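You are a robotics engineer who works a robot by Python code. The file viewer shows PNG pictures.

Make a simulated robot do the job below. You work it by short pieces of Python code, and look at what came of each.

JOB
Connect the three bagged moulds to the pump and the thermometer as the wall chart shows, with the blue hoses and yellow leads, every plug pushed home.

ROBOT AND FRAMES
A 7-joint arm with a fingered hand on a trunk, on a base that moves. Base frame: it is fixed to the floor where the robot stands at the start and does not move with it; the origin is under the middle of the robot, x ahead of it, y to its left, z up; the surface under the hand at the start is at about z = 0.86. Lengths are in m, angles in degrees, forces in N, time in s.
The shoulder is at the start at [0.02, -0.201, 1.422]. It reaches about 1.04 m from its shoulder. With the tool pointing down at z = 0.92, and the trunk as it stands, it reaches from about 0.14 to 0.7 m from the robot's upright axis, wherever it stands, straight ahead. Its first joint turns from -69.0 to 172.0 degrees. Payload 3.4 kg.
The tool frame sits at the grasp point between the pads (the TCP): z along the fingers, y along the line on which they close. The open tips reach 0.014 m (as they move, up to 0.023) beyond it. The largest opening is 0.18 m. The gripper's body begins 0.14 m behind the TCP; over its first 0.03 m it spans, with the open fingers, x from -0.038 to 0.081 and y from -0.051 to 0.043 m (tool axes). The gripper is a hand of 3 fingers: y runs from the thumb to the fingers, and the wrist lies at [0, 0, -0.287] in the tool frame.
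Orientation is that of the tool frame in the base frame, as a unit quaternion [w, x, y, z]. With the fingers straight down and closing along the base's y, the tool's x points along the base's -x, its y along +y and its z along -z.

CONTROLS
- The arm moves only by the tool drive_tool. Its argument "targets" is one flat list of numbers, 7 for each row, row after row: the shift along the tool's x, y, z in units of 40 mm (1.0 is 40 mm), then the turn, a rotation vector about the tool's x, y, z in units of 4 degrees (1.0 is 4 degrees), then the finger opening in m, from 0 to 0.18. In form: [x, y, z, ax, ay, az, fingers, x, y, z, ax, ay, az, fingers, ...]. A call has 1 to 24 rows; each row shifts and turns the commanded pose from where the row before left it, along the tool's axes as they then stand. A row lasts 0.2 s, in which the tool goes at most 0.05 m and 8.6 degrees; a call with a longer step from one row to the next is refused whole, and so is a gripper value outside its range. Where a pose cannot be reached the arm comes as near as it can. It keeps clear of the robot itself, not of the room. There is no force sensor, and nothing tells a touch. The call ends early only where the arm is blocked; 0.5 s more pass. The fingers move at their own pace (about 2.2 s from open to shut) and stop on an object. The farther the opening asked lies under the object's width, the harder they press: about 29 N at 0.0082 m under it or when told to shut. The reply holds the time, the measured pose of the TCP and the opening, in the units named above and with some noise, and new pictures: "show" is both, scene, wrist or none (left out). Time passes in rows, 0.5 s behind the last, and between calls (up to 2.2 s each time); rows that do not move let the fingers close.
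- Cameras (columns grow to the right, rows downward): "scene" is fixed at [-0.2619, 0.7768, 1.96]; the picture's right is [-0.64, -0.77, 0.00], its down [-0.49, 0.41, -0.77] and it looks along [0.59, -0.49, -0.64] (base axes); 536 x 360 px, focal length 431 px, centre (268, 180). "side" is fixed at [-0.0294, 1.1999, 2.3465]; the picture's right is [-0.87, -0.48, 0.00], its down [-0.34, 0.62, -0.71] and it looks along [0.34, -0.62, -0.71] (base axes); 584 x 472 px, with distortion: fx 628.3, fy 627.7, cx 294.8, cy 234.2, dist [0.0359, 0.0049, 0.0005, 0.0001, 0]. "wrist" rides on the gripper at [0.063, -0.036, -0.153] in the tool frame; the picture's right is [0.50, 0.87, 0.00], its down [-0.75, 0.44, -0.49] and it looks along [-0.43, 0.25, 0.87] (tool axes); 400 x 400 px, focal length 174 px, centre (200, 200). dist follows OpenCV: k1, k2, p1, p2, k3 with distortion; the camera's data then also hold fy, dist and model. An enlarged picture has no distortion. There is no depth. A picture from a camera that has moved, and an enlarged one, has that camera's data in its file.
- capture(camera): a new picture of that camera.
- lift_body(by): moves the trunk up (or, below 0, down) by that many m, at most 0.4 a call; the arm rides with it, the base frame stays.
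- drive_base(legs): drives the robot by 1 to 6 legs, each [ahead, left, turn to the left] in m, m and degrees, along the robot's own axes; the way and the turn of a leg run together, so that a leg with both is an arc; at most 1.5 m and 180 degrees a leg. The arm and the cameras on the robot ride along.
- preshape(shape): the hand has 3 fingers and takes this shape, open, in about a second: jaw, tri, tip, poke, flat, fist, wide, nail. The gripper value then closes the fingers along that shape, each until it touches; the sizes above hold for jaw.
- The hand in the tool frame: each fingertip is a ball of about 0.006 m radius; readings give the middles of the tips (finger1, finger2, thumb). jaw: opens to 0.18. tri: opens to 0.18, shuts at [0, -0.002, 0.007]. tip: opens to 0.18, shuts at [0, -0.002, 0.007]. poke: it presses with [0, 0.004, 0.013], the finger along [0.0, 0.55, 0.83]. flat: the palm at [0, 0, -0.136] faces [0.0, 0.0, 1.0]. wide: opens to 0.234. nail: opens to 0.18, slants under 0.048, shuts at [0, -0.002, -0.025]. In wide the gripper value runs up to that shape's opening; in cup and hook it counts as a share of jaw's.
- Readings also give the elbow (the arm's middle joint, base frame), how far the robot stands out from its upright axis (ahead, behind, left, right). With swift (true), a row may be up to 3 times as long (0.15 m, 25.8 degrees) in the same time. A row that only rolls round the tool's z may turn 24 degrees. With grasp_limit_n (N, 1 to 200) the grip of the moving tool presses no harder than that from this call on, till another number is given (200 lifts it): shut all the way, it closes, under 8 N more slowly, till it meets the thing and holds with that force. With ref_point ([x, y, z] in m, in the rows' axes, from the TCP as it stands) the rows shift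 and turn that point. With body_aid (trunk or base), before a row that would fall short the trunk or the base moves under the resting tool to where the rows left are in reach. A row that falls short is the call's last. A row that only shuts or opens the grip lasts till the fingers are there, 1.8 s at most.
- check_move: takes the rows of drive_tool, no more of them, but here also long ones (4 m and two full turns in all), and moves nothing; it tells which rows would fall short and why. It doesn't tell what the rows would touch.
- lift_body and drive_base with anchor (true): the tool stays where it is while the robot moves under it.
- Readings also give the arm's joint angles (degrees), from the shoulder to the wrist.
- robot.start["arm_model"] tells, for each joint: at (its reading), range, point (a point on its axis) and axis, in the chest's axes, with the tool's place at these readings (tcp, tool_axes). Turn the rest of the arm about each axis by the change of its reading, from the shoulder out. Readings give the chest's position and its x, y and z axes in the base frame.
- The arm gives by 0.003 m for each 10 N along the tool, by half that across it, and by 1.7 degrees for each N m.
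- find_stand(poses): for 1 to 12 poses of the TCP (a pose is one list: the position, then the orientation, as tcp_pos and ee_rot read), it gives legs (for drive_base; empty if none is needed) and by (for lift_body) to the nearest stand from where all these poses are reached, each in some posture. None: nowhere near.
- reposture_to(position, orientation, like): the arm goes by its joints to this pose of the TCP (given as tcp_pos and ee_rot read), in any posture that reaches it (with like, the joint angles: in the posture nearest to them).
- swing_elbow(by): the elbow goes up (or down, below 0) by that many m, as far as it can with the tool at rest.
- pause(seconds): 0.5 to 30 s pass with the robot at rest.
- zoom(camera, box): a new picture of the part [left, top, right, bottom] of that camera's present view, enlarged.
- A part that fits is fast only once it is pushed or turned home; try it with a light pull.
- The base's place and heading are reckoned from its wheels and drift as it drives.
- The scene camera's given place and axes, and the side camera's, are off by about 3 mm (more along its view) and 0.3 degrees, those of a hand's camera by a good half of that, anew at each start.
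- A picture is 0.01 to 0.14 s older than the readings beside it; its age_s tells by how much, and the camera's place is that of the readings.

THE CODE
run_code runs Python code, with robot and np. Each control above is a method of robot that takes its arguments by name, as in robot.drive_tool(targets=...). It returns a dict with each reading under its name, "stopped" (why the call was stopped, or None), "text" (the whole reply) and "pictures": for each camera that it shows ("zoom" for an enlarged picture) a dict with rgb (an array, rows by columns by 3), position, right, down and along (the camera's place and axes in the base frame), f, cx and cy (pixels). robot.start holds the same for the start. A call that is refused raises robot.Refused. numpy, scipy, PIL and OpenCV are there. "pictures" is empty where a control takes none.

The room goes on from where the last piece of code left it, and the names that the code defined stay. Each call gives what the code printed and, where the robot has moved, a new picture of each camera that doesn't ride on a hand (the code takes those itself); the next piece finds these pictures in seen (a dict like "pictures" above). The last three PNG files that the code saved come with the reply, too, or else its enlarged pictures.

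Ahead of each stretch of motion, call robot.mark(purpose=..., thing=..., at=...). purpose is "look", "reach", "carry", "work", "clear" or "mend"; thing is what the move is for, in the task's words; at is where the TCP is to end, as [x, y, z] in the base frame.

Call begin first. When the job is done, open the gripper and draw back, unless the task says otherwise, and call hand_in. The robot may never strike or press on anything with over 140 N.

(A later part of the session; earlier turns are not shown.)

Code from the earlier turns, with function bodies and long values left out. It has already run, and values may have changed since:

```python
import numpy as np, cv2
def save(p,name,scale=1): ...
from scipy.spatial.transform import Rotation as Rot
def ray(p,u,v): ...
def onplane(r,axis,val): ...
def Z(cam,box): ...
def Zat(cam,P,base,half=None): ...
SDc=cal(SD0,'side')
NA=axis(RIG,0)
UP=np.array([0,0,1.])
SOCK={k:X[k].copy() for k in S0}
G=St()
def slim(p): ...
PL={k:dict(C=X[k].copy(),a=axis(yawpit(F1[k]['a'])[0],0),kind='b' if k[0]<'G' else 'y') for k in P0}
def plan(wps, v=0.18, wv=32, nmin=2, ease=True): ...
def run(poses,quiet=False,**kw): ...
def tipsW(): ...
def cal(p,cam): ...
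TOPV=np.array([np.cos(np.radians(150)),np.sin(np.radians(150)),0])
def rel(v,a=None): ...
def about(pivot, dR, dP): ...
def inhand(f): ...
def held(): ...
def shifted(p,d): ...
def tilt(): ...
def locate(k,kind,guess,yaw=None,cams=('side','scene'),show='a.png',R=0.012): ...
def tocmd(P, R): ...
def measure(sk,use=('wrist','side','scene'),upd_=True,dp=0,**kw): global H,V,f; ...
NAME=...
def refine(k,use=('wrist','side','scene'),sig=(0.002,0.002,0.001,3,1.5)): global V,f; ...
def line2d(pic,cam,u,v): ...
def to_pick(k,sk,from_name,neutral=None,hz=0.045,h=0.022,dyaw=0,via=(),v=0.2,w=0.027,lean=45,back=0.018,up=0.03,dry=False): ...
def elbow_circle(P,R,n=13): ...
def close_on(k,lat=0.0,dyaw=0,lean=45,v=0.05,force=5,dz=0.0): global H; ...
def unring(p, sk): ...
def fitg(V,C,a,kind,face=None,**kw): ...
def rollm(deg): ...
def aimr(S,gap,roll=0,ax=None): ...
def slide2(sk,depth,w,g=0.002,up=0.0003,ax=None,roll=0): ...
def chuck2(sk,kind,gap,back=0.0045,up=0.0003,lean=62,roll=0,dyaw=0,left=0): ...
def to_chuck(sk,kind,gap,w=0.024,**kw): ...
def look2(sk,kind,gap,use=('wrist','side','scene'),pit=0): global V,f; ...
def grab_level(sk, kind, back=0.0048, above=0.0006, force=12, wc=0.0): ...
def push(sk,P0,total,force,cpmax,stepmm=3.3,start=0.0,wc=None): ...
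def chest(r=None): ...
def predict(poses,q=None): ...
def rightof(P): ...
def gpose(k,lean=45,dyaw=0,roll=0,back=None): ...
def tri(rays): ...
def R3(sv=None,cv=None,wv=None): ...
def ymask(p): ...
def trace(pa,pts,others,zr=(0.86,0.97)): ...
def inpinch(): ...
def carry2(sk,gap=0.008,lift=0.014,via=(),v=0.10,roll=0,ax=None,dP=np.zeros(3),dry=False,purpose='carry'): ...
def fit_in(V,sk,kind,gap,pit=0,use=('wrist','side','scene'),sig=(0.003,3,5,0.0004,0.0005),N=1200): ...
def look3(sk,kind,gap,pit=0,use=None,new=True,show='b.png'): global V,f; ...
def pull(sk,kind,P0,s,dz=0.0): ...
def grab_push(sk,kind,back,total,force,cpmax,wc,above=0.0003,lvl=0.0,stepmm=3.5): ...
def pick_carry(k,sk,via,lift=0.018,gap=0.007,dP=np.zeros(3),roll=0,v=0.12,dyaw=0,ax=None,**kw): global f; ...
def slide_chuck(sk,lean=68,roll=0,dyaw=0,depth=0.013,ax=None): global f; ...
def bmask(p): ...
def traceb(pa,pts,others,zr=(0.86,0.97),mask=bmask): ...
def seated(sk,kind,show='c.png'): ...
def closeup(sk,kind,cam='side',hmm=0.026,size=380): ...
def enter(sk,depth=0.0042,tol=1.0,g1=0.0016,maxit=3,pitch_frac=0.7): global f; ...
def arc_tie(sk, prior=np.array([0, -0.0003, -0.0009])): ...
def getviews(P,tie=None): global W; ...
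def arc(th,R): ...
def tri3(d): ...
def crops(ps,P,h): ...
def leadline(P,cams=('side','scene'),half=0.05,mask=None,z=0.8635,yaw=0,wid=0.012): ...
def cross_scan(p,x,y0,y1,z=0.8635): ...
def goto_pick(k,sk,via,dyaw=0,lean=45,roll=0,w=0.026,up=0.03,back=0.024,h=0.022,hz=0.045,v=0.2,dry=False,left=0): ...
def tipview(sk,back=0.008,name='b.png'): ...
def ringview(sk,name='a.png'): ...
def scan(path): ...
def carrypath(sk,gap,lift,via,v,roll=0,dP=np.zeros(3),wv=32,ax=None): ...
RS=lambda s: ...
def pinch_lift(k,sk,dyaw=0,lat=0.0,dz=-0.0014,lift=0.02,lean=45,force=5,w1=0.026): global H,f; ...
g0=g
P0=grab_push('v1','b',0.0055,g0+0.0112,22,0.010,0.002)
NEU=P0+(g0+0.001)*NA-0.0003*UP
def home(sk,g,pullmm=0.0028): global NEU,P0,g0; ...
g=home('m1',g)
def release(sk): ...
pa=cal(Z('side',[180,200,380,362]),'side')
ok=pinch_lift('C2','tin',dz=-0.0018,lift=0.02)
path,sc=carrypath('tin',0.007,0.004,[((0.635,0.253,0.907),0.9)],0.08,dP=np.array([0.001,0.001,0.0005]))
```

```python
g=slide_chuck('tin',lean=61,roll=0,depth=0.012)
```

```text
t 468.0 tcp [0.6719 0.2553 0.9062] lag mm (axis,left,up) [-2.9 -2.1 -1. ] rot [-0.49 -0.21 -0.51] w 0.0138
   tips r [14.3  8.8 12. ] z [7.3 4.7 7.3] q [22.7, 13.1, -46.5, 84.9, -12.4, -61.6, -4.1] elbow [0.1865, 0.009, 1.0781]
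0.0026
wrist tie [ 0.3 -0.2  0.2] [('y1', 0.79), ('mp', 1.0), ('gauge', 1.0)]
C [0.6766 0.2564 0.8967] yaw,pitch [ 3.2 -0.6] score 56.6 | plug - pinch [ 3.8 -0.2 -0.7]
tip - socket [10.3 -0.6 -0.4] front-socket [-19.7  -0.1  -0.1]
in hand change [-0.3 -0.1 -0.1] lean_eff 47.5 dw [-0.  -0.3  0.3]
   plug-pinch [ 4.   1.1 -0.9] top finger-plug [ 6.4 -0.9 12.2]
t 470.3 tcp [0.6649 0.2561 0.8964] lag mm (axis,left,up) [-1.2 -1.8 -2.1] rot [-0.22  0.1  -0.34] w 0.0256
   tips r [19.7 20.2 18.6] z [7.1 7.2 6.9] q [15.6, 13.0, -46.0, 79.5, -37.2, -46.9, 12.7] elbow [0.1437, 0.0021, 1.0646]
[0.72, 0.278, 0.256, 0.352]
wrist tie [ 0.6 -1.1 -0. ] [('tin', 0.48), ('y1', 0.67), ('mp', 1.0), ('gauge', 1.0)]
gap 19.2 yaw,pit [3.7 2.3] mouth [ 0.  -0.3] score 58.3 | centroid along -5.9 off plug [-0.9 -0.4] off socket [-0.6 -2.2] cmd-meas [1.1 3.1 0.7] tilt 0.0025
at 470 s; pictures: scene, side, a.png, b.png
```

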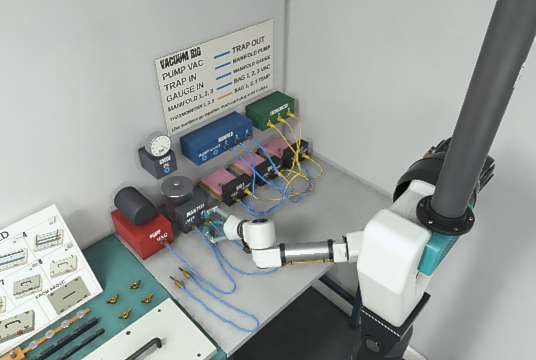

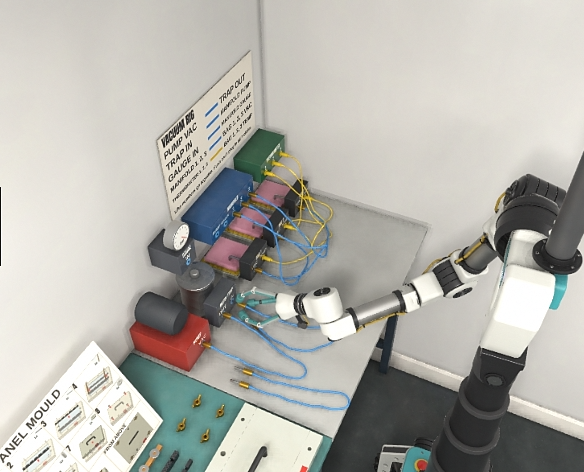

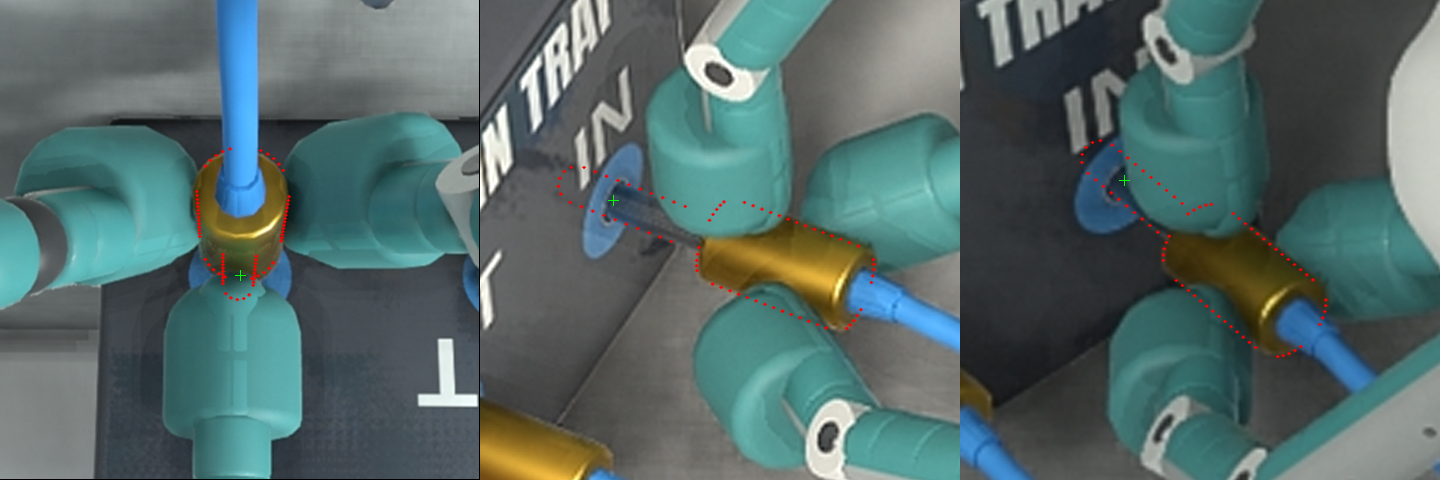

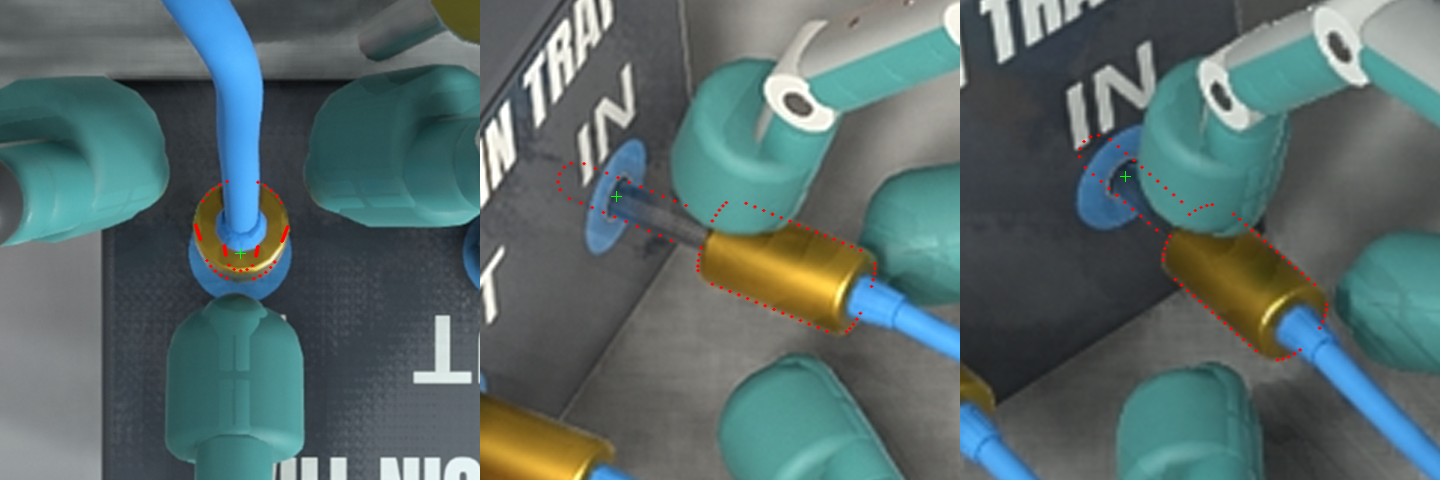

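```python
g=home('tin',g,0.0024)
pa=cal(Z('side',[200,260,350,381]),'side'); save(pa,'c.png',2)
```

```text
t 474.0 tcp [0.6882 0.257  0.9013] lag mm (axis,left,up) [-8.8 -2.   1.8] rot [-0.12 -0.36 -0.23] w 0.0201
   tips r [12.1  9.1 11.9] z [5.  3.6 4.6] q [18.7, 11.7, -45.6, 75.0, -36.2, -44.7, 12.5] elbow [0.1591, 0.0145, 1.0687]
wrist tie [-0.4  0.   0.4] [('y1', 0.65), ('gauge', 1.0), ('mg', 0.58)]
gap 0.4 yaw,pit [ 3.3 -0.5] mouth [0.  0.2] score 48.3 | centroid along -1.2 off plug [0.3 1.7] off socket [0.5 2. ] cmd-meas [ 8.4  1.4 -2.5] tilt -0.0006
wrist tie [-0.4 -1.1  0.5] [('y1', 0.65), ('mp', 1.0), ('gauge', 1.0), ('mg', 0.62)]
gap 0.5 yaw,pit [ 2.5 -2.2] mouth [-0.1 -0. ] score 48.6 | centroid along -2.9 off plug [0.1 0.7] off socket [0.4 1.3] cmd-meas [-3.4  2.7 -0.9] tilt 0.0029
pull tilt 0.00039999999999999975
at 475 s; pictures: scene, side, a.png, b.png, c.png
```

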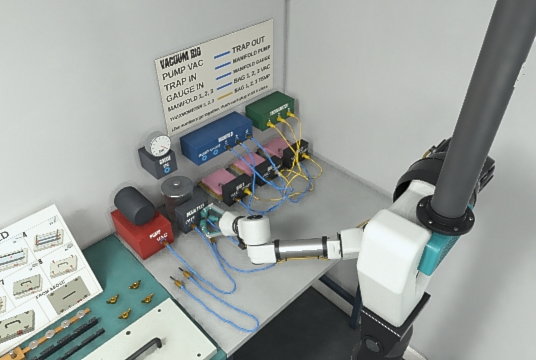

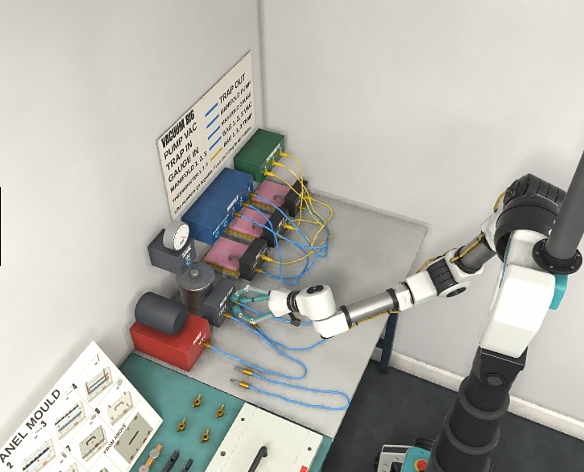

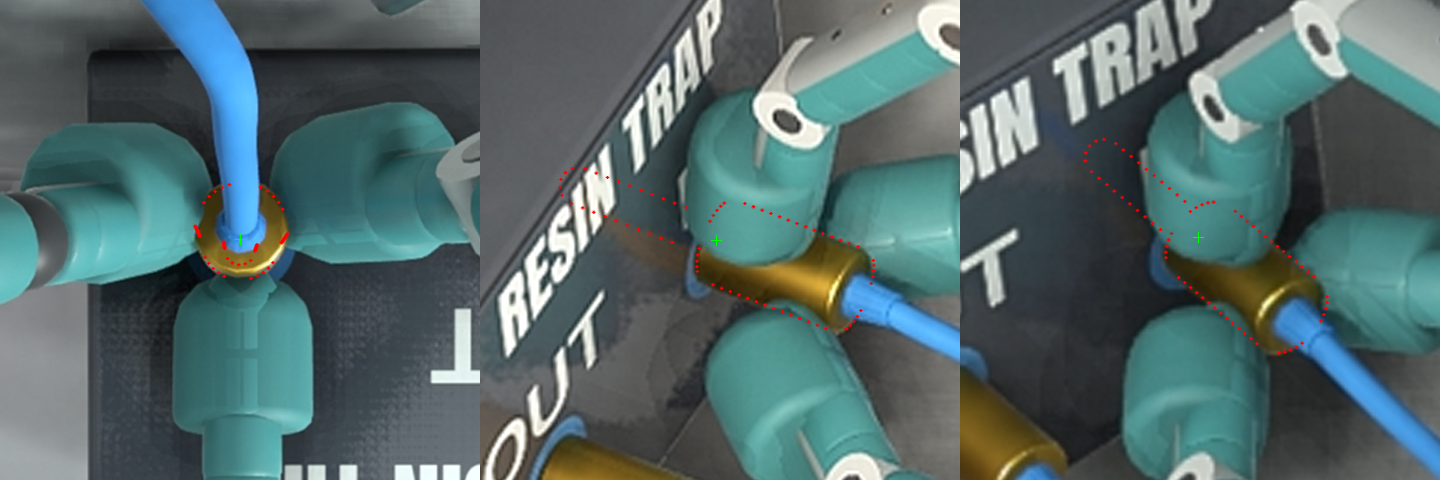

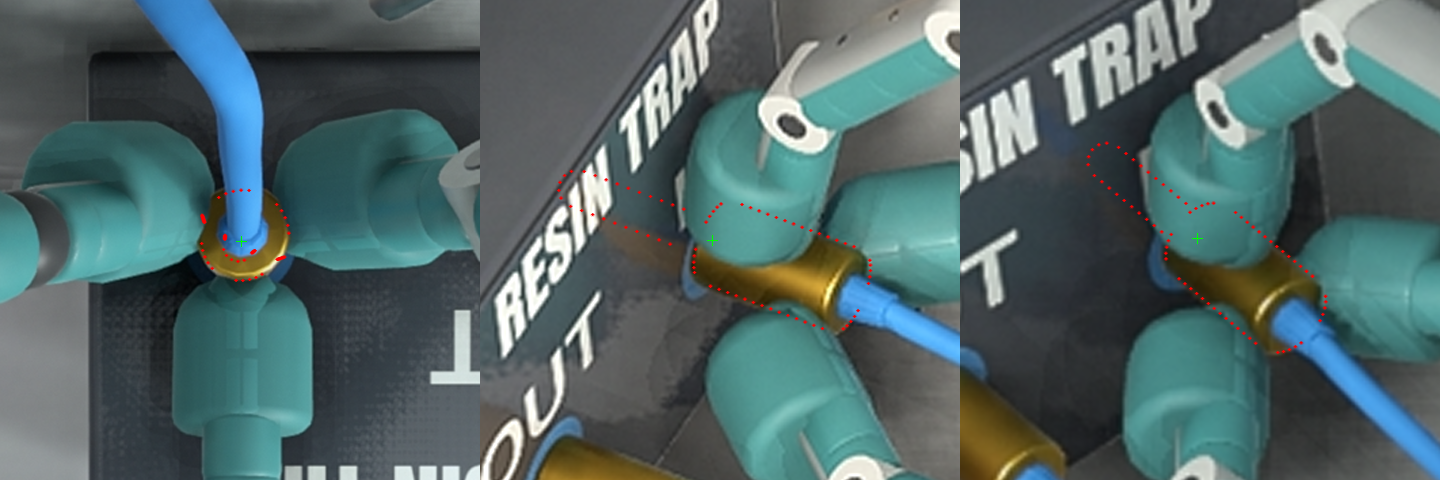

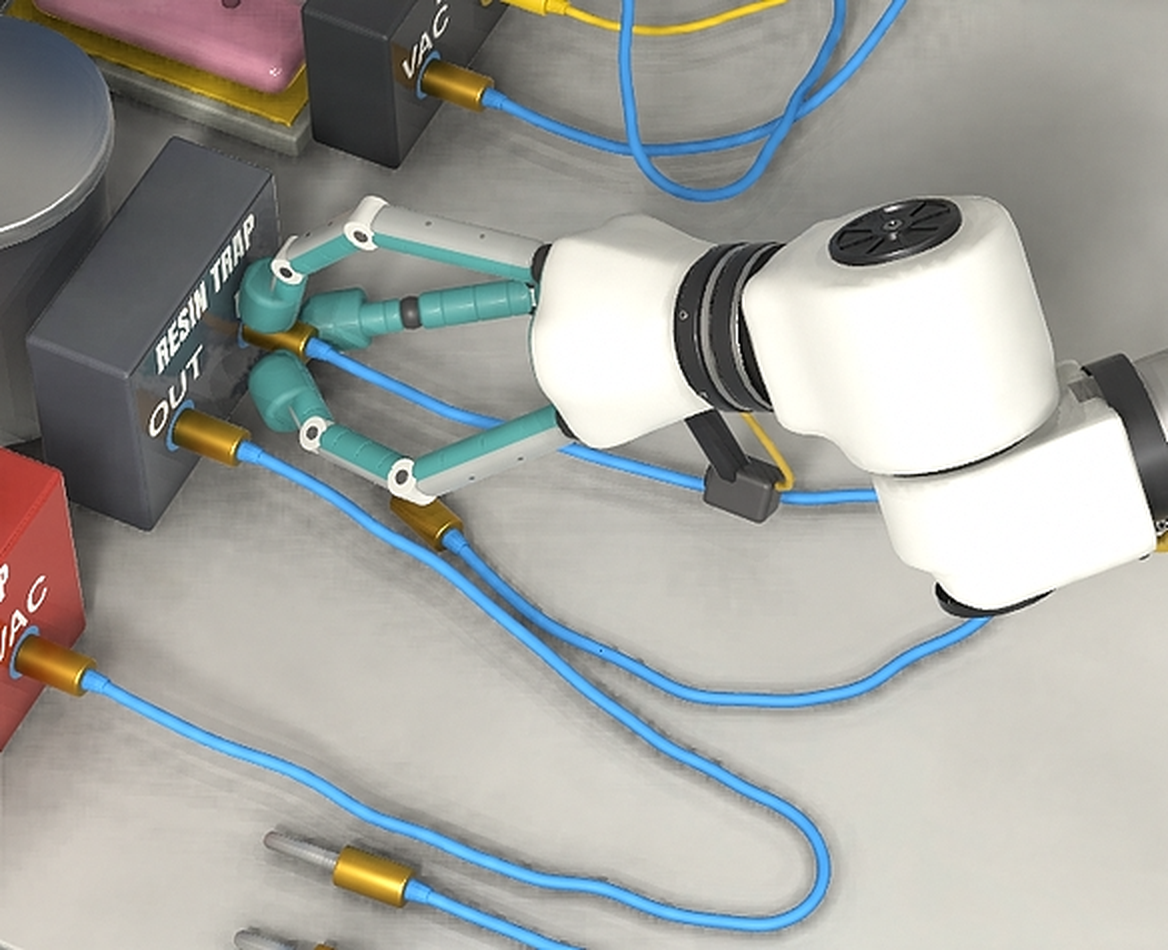

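```python
g=onplane(ray(pa,425/2,522/2),2,0.8694); g2=onplane(ray(pa,462/2,548/2),2,0.8694); y0=np.degrees(np.arctan2(*(g-g2)[[1,0]])); print(g,y0)
f=locate('C1','b',g[:2],yaw=y0,show='c.png')
release('tin')
r=goto_pick('C1','mp',via=[],v=0.12,h=0.03,hz=0.048,up=0.026,back=0.026)
refine('C1',sig=(0.003,0.003,0.001,6,1.5))
pa=cal(Z('side',[200,260,350,381]),'side'); save(pa,'a.png',2)
pw=robot.capture(camera='wrist')['pictures']['wrist']; save(pw,'c.png',2)
```

```text
[0.61353968 0.28950578 0.8694    ] -10.757614669515863
C1 [0.615  0.2868 0.8694] -17.1 [47, 35]
[ 18.9  -3.1 -42.9  79.  -31.4 -78.1  10.5] [0.148 0.113 1.068] 0.16 [0.414 0.351 1.111] -0.038
t 477.9 tcp [0.6084 0.2888 0.9058] lag mm (axis,left,up) [-0.  -2.1 -2.1] rot [-0.42 -0.04 -0.32] w 0.0267
   tips r [19.7 18.3 18.7] z [7.5 6.9 6.9] q [18.4, -3.4, -43.1, 79.0, -32.6, -78.6, 10.9] elbow [0.1478, 0.115, 1.0649]
stands out [0.671, 0.278, 0.256, 0.27]
wrist tie [ 0.2 -0.5 -0.1] [('tout', 0.69), ('gauge', 1.0), ('mp', 1.0), ('mg', 1.0)]
C [0.6149 0.2864 0.8696] yaw,pitch [-17.5   0.1] score 52.0 | plug - pinch [  9.3  -1.  -25.5]
moved [-0.  -0.4  0.2]
at 478 s; pictures: scene, side, b.png, a.png, c.png
```

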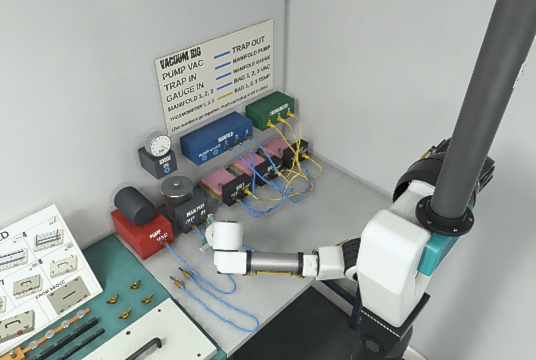

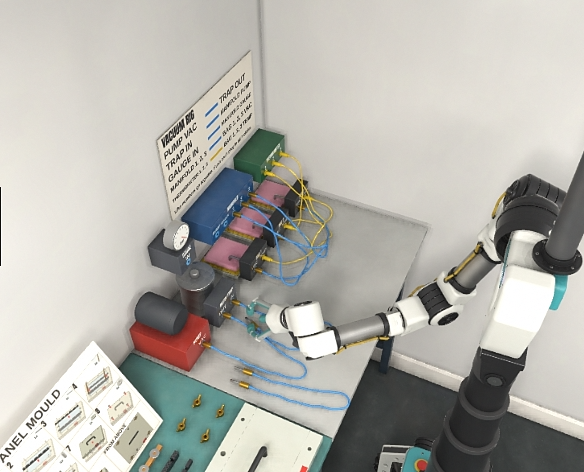

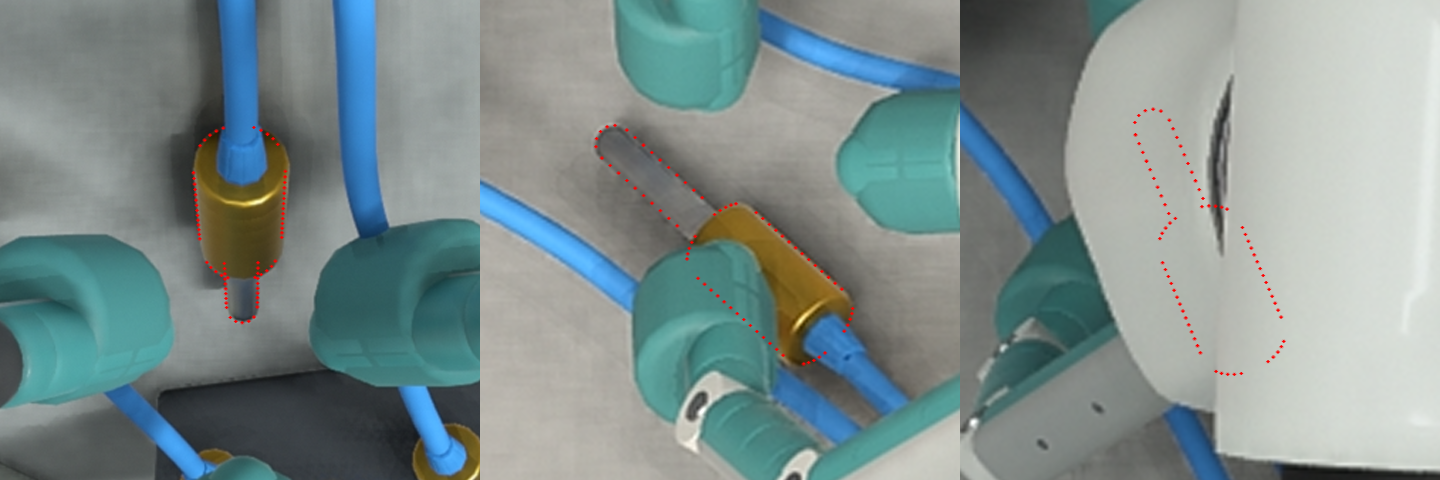

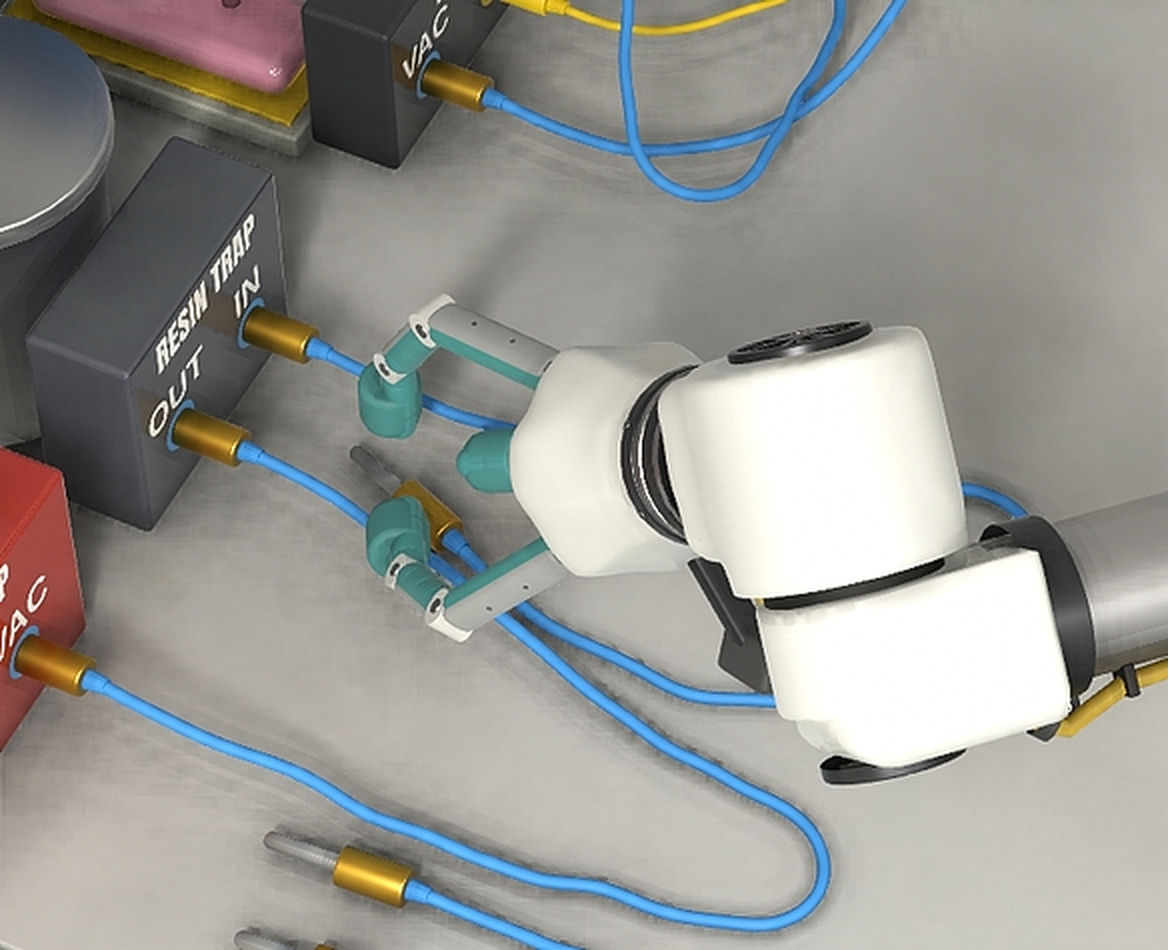

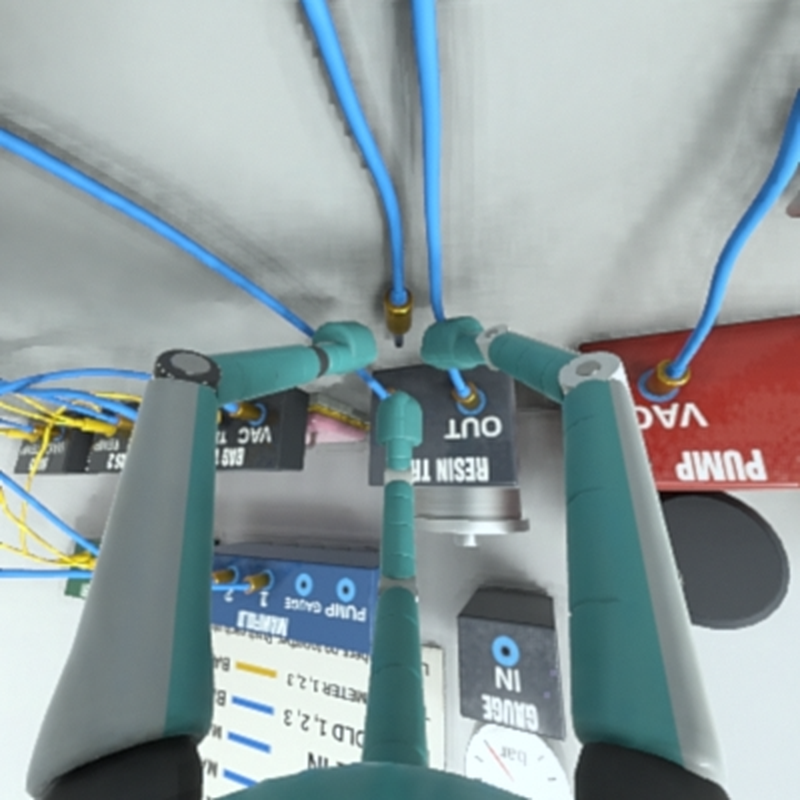

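```python
pwc=shifted(cal(pw,'wrist'),G.d); C=PL['C1']['C']; a=PL['C1']['a']
pz=cal(Zat('side',C,SDc,half=60),'side')
pa0=pa
Bp=traceb(pwc,[(438,310),(434,270),(431,220),(430,150),(428,80),(455,378)],[pa],zr=(0.86,0.91),mask=bmask)
for p in Bp: print('  B',rel(p-C,a))
Cp=traceb(pwc,[(300,326),(260,295),(200,252),(365,377)],[pa],zr=(0.86,0.91),mask=bmask)
for p in Cp: print('  C',rel(p-C,a))
for u,v in [(438,310),(434,270),(431,220)]: print([rel(onplane(ray(pwc,u/2,v/2),2,z)-C,a) for z in (0.868,0.876,0.884)])
for u,v in [(300,326),(260,295)]: print([rel(onplane(ray(pwc,u/2,v/2),2,z)-C,a) for z in (0.868,0.876,0.884)])
```

```text
(438, 310) []
(434, 270) [(0.551, 0.319, 0.895)]
(431, 220) [(0.553, 0.318, 0.874), (0.531, 0.323, 0.894)]
(430, 150) [(0.532, 0.323, 0.87), (0.505, 0.328, 0.904)]
(428, 80) [(0.517, 0.326, 0.868), (0.493, 0.331, 0.907)]
(455, 378) [(0.681, 0.305, 0.886)]
  B [-30.3  17.6  15.9]
  B [-70.8  12.1  25.2]
  B [-68.2  11.7   4.2]
  B [-89.9   9.7   0.9]
  B [-105.3    8.    -1.2]
  B [56.9 37.8 16.8]
(300, 326) []
(260, 295) []
(200, 252) []
(365, 377) []
  C [ 16.9 -56.2  -0.3]
  C [ -0.1 -73.6  -9.6]
  C [-34.1 -86.6  -9.6]
  C [ 15.  -17.7  30.9]
[array([ 0.4, 21.1, -1.6]), array([-13.6,  19.5,   6.4]), array([-27.6,  17.9,  14.4])]
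[array([-33.4,  15.9,  -1.6]), array([-44.5,  14.8,   6.4]), array([-55.7,  13.6,  14.4])]
[array([-61.9,  12.3,  -1.6]), array([-70.6,  11.5,   6.4]), array([-79.3,  10.6,  14.4])]
[array([ 19.5, -57. ,  -1.6]), array([  3.8, -52. ,   6.4]), array([-11.8, -46.9,  14.4])]
[array([-13. , -67.6,  -1.6]), array([-25.9, -61.6,   6.4]), array([-38.8, -55.7,  14.4])]
at 478 s; pictures: 3103_zoom.png
```

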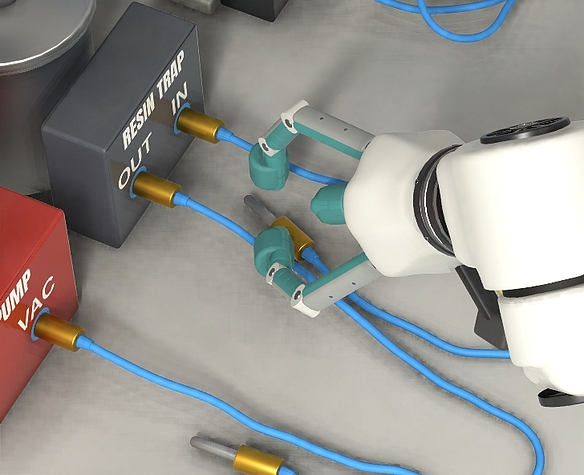

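```python
k='C1'; Pg,Rp=gpose(k,45,2,0,back=0.002); l=np.cross(UP,PL[k]['a']); Pc,Rc=tocmd(Pg,Rp)
path=plan([(Pc+0.014*UP-0.001*l,Rc,0.0235),(Pc+0.005*UP-0.002*l,Rc,0.0225),(Pc+0.0035*UP-0.019*l,Rc,0.0225),(Pc+0.001*UP-0.0178*l,Rc,0.0225)],v=0.04)
robot.mark(purpose='reach',thing=NAME['mp'],at=[float(x) for x in path[-1][0]])
r=run(path); print(tilt())
PL[k]['C']=PL[k]['C']-0.0175*l
refine(k,use=('wrist','side'),sig=(0.003,0.003,0.001,8,1.5)); H=inhand(f); inpinch()
print('hand yaw',np.degrees(np.arctan2(*(G.R@TOPV)[[1,0]])))
```

```text
t 479.8 tcp [0.6061 0.2696 0.8788] lag mm (axis,left,up) [-1.7 -2.  -1.1] rot [-0.27 -0.02 -0.53] w 0.0216
   tips r [18.7 17.9 18.1] z [7.2 8.4 6.6] q [16.6, 0.3, -43.1, 79.9, -30.4, -74.5, 11.1] elbow [0.1388, 0.0896, 1.0568]
0.002
wrist tie [ 0.7 -0.5 -0.1] [('tout', 0.67), ('gauge', 1.0), ('mg', 1.0)]
C [0.6091 0.2693 0.8694] yaw,pitch [-27.5   0.3] score 61.3 | plug - pinch [ 3.5  1.4 -0.2]
moved [-0.4 -0.5 -0.1]
   plug-pinch [3.4 1.6 0. ] top finger-plug [15.5  2.3 19. ]
hand yaw -15.970941854883463
at 480 s; pictures: scene, side, b.png
```

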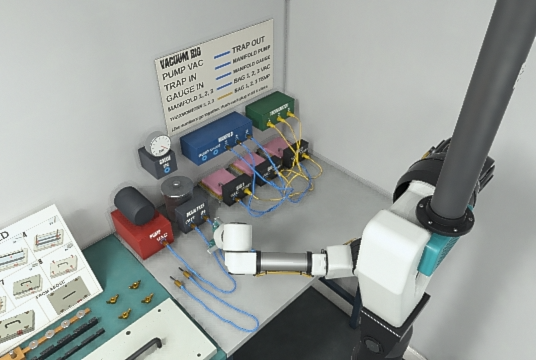

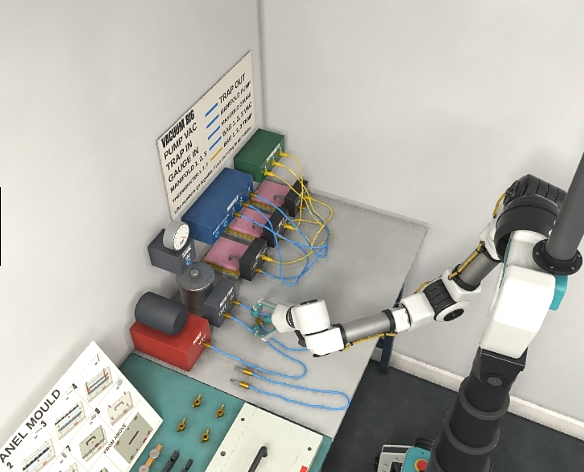

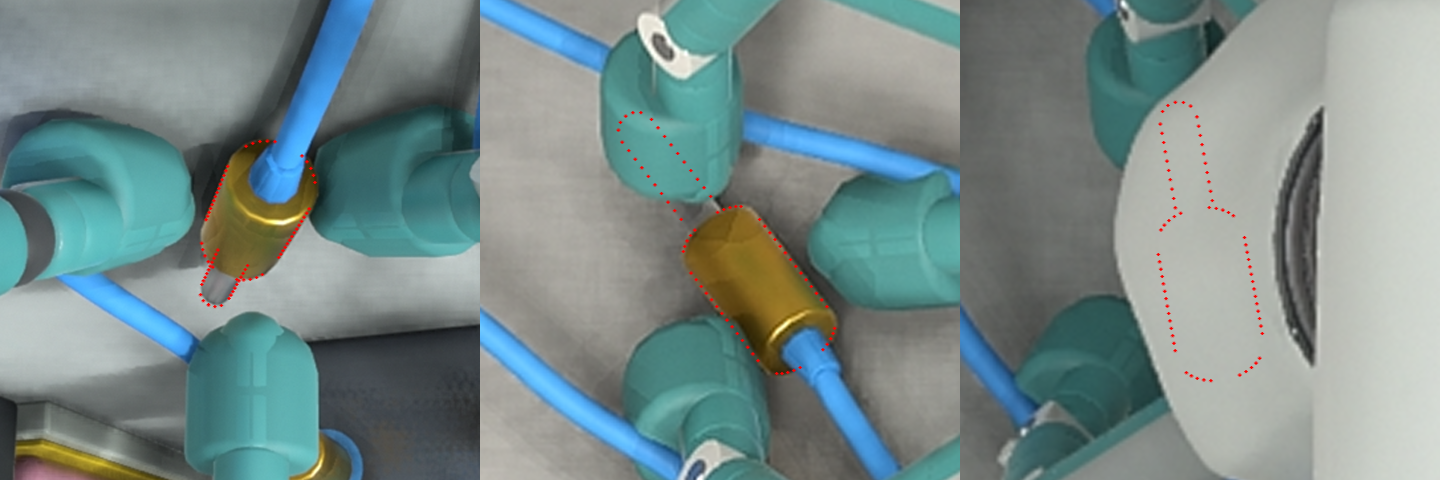

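```python
k='C1'; Pg,Rp=gpose(k,45,2.5,0,back=0.0037); Pc,Rc=tocmd(Pg,Rp); Pd=Pc-0.0016*UP
path=plan([(Pc+0.0008*UP,Rc,0.0225)],v=0.03,wv=25,nmin=2,ease=False); print(scan(path))
robot.mark(purpose='reach',thing=NAME['mp'],at=[float(x) for x in Pd])
t0=tilt(); r=run(path+[(Pd,Rc,0.0225),(Pd,Rc,0.006),(Pd,Rc,0.006)],grasp_limit_n=5); print('tilt',t0,tilt(),'tips z',(np.array(tipsW())[:,2]-0.8694).round(4))
H=dict(C=Rp.T@(PL[k]['C']-Pg+0.001*PL[k]['a']),a=Rp.T@PL[k]['a'],kind='b')
C,a=held(); P2,R2=about(C,Rot.from_euler('z',np.radians(24)).as_matrix(),0.014*UP+np.array([-0.004,0.004,0]))
robot.mark(purpose='carry',thing=NAME['mp'],at=[float(x) for x in SOCK['mp']-0.05*NA])
r=run(plan([(G.cp+0.008*UP,G.cR,G.cw),(P2,R2,G.cw),(P2+0.02*UP,R2,G.cw)],v=0.06,wv=30))
f=measure(None,show='b.png',use=('wrist','side'),sig=(0.002,0.002,0.002,4,5)); inpinch()
ok=G.w>0.0115 and f['C'][2]>0.89
path,sc=carrypath('mp',0.007,0.012,[((0.625,0.25,0.985),0.4),((0.675,0.19,1.053),0.9),((0.715,0.169,1.064),1.0)],0.13,dP=np.array([0.002,0.001,0.0005]))
if ok:
    r=run(path+[path[-1]]); print(r['stands out'],tilt())
    f=measure('mp',sig=(0.003,0.002,0.002,5,6),show='a.png'); inpinch()
```

```text
(0.163964, -0.021203999999999997, array([ 19.1,  -4.4, -42. ,  72.5, -34.1, -78.2,  18.5]), array([0.149, 0.123, 1.069]), array([19.1,  4.4, 42.5, 76.2, 34.1, 78.2, 18.5]))
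t 481.6 tcp [0.6038 0.2722 0.877 ] lag mm (axis,left,up) [-2.8 -1.4  1.4] rot [-0.54 -0.52 -0.33] w 0.0136
   tips r [13.4 10.8 12.5] z [7.3 7.3 5.8] q [18.8, -4.7, -42.4, 72.2, -35.3, -78.5, 19.2] elbow [0.1484, 0.1223, 1.0672]
tilt 0.002 0.0011 tips z [-0.0013  0.0102 -0.0007]
t 483.7 tcp [0.6021 0.2734 0.9075] lag mm (axis,left,up) [ 0.  -2.4 -2.1] rot [-0.28 -0.16 -0.33] w 0.0073
   tips r [9.4 9.8 9.3] z [7.4 7.7 7.3] q [14.5, 7.3, -43.8, 92.4, -21.6, -70.8, -3.4] elbow [0.1331, 0.0407, 1.0543]
wrist tie [ 0.8 -0.2 -1. ] [('tout', 0.69), ('y1', 0.79), ('gauge', 1.0), ('mp', 1.0)]
C [0.6083 0.2707 0.9025] yaw,pitch [-8.   7.8] score 25.8 | plug - pinch [ 5.3 -2.5  1.5]
in hand change [ 1.4 -3.1  2.5] lean_eff 36.9 dw [-0.  -0.1  0. ]
   plug-pinch [ 5.5 -2.5  1.2] top finger-plug [6.  3.8 7.6]
12 rows; end [0.752 0.173 1.062] (0.297995, 0.19820500000000002, array([ 38.9,  16.4, -29.6,  88.7,  18.2, -80.9, -34.6]), array([ 0.278, -0.007,  1.149]), array([ 38.9,  17.9,  43.3, 105.2,  19.9,  86.5,  34.6]))
at 484 s; pictures: scene, side, b.png
```

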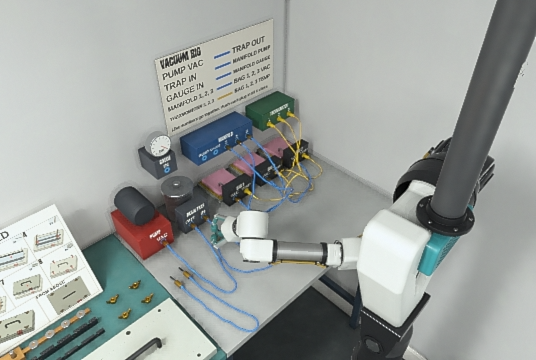

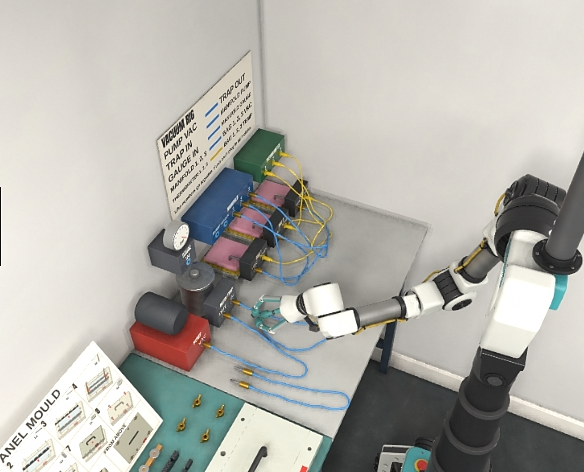

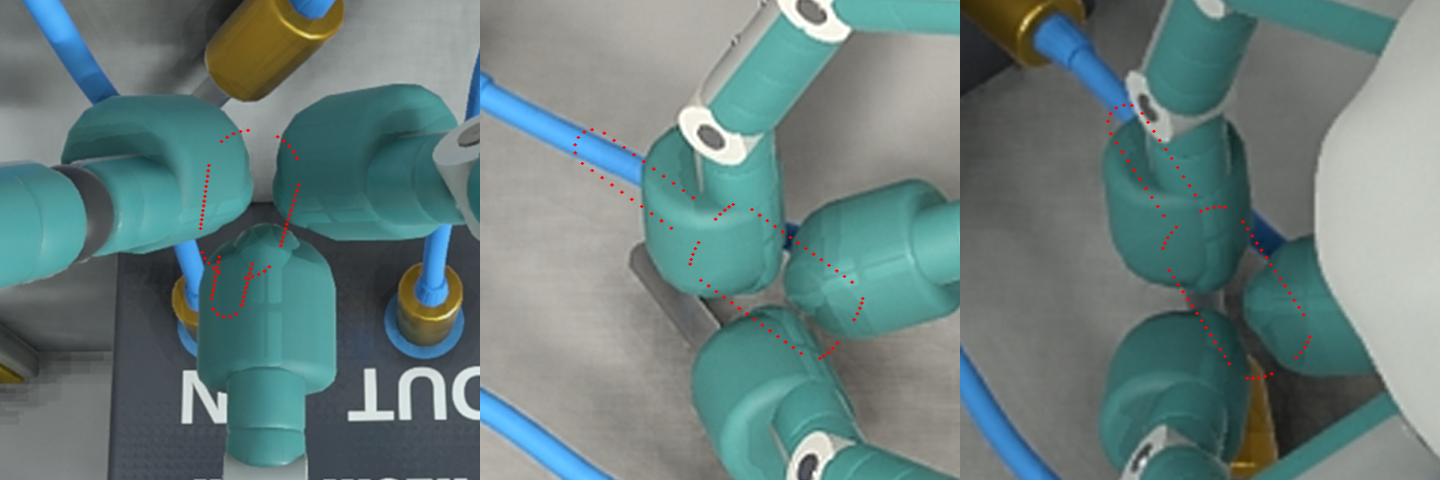

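```python
old=dict(PL['C1']); refine('C1',use=('wrist','side'),sig=(0.004,0.004,0.001,8,1.5)); print(old,PL['C1'])
pa=cal(Z('side',[215,270,315,351]),'side'); save(pa,'a.png',2)
pw=robot.capture(camera='wrist')['pictures']['wrist']; save(pw,'c.png',2)
```

```text
wrist tie [ 0.8 -0.2 -1. ] [('tout', 0.69), ('y1', 0.79), ('mp', 1.0), ('gauge', 1.0)]
C [0.6098 0.2749 0.8692] yaw,pitch [-28.5   0.1] score 48.4 | plug - pinch [  4.8   3.8 -31. ]
moved [-2.   5.3 -0.2]
{'C': array([0.60910528, 0.269325  , 0.86942887]), 'a': array([ 0.88714473, -0.4614913 ,  0.        ]), 'kind': 'b'} {'C': array([0.60977861, 0.27489696, 0.86923504]), 'a': array([ 0.87914173, -0.47656041,  0.        ]), 'kind': 'b'}
at 484 s; pictures: b.png, a.png, c.png
```

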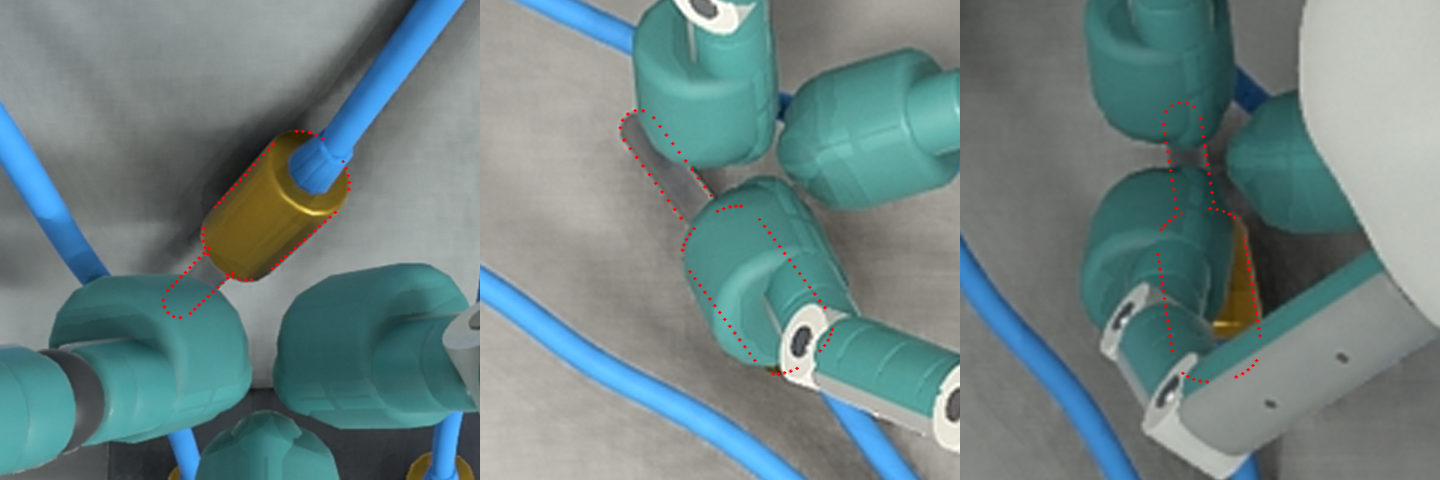

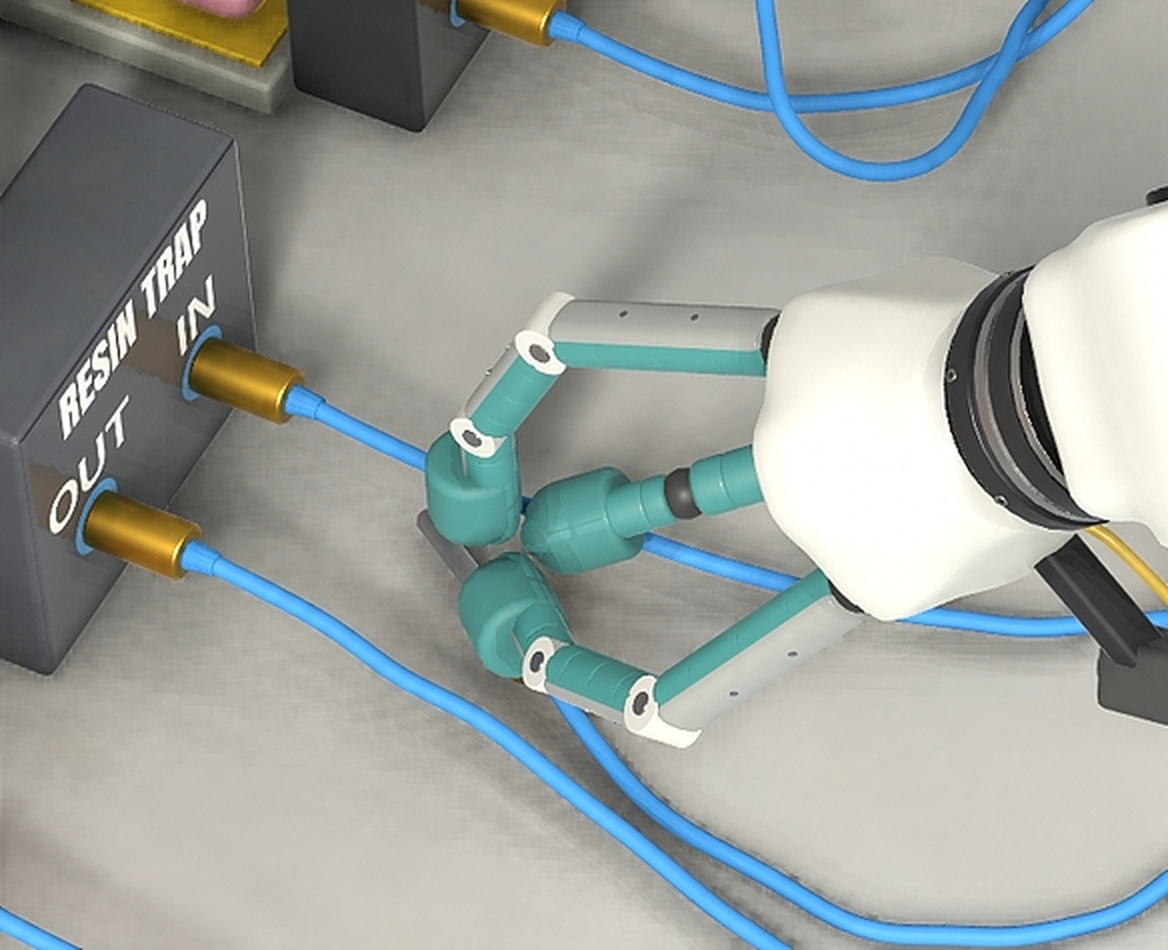

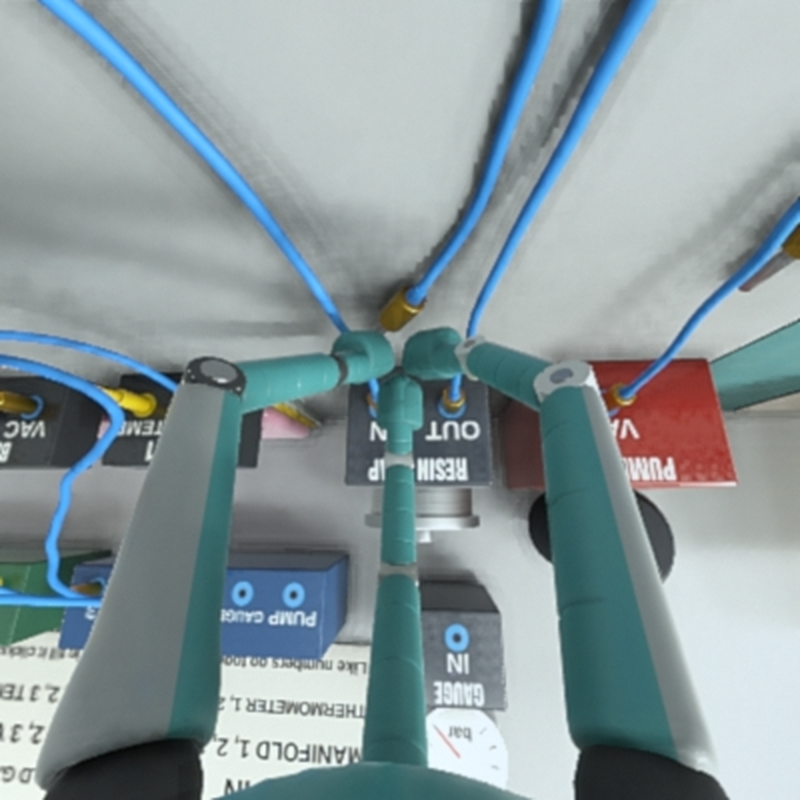

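```python
k='C1'; Pg,Rp=gpose(k,41.5,4,0,back=0.0048); Pc,Rc=tocmd(Pg,Rp)
path=plan([(Pc+0.016*UP-0.002*PL[k]['a'],Rc,0.026),(Pc+0.0008*UP,Rc,0.0225)],v=0.05,wv=30); print(scan(path))
robot.mark(purpose='mend',thing=NAME['mp'],at=[float(x) for x in Pc])
r=run(path+[path[-1]]); print(tilt(),'tips z',(np.array(tipsW())[:,2]-0.8694).round(4))
refine(k,use=('wrist','side'),sig=(0.002,0.002,0.001,4,1.5)); H=inhand(f); inpinch()
pw=robot.capture(camera='wrist')['pictures']['wrist']; save(pw,'c.png',2)
pa=cal(Zat('side',PL[k]['C']+0.01*UP,SDc),'side'); save(pa,'a.png',1.6)
```

```text
(0.218585, 0.031831, array([ 20.1,  -5.5, -40.6,  73.2, -30.6, -79.9,  15.4]), array([0.155, 0.128, 1.072]), array([20.1,  5.9, 43.3, 91. , 30.6, 81.4, 15.4]))
t 485.8 tcp [0.6055 0.2775 0.8785] lag mm (axis,left,up) [-0.7 -1.3 -1.1] rot [-0.27 -0.29 -0.14] w 0.0235
   tips r [18.  17.  16.5] z [6.7 6.5 6.6] q [19.7, -5.7, -40.5, 73.4, -31.7, -80.1, 15.5] elbow [0.1554, 0.1305, 1.0728]
0.0022 tips z [-0.0016  0.0155 -0.0012]
wrist tie [1.1 0.8 1. ] [('tout', 0.71), ('y1', 0.81), ('gauge', 0.67), ('mg', 1.0)]
C [0.6092 0.2749 0.8696] yaw,pitch [-27.9  -0. ] score 58.0 | plug - pinch [ 5.6 -1.3 -0.7]
moved [-0.5 -0.3  0.4]
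   plug-pinch [ 5.6 -0.6 -0.2] top finger-plug [13.5  1.8 17.2]
at 486 s; pictures: scene, side, b.png, c.png, a.png
```

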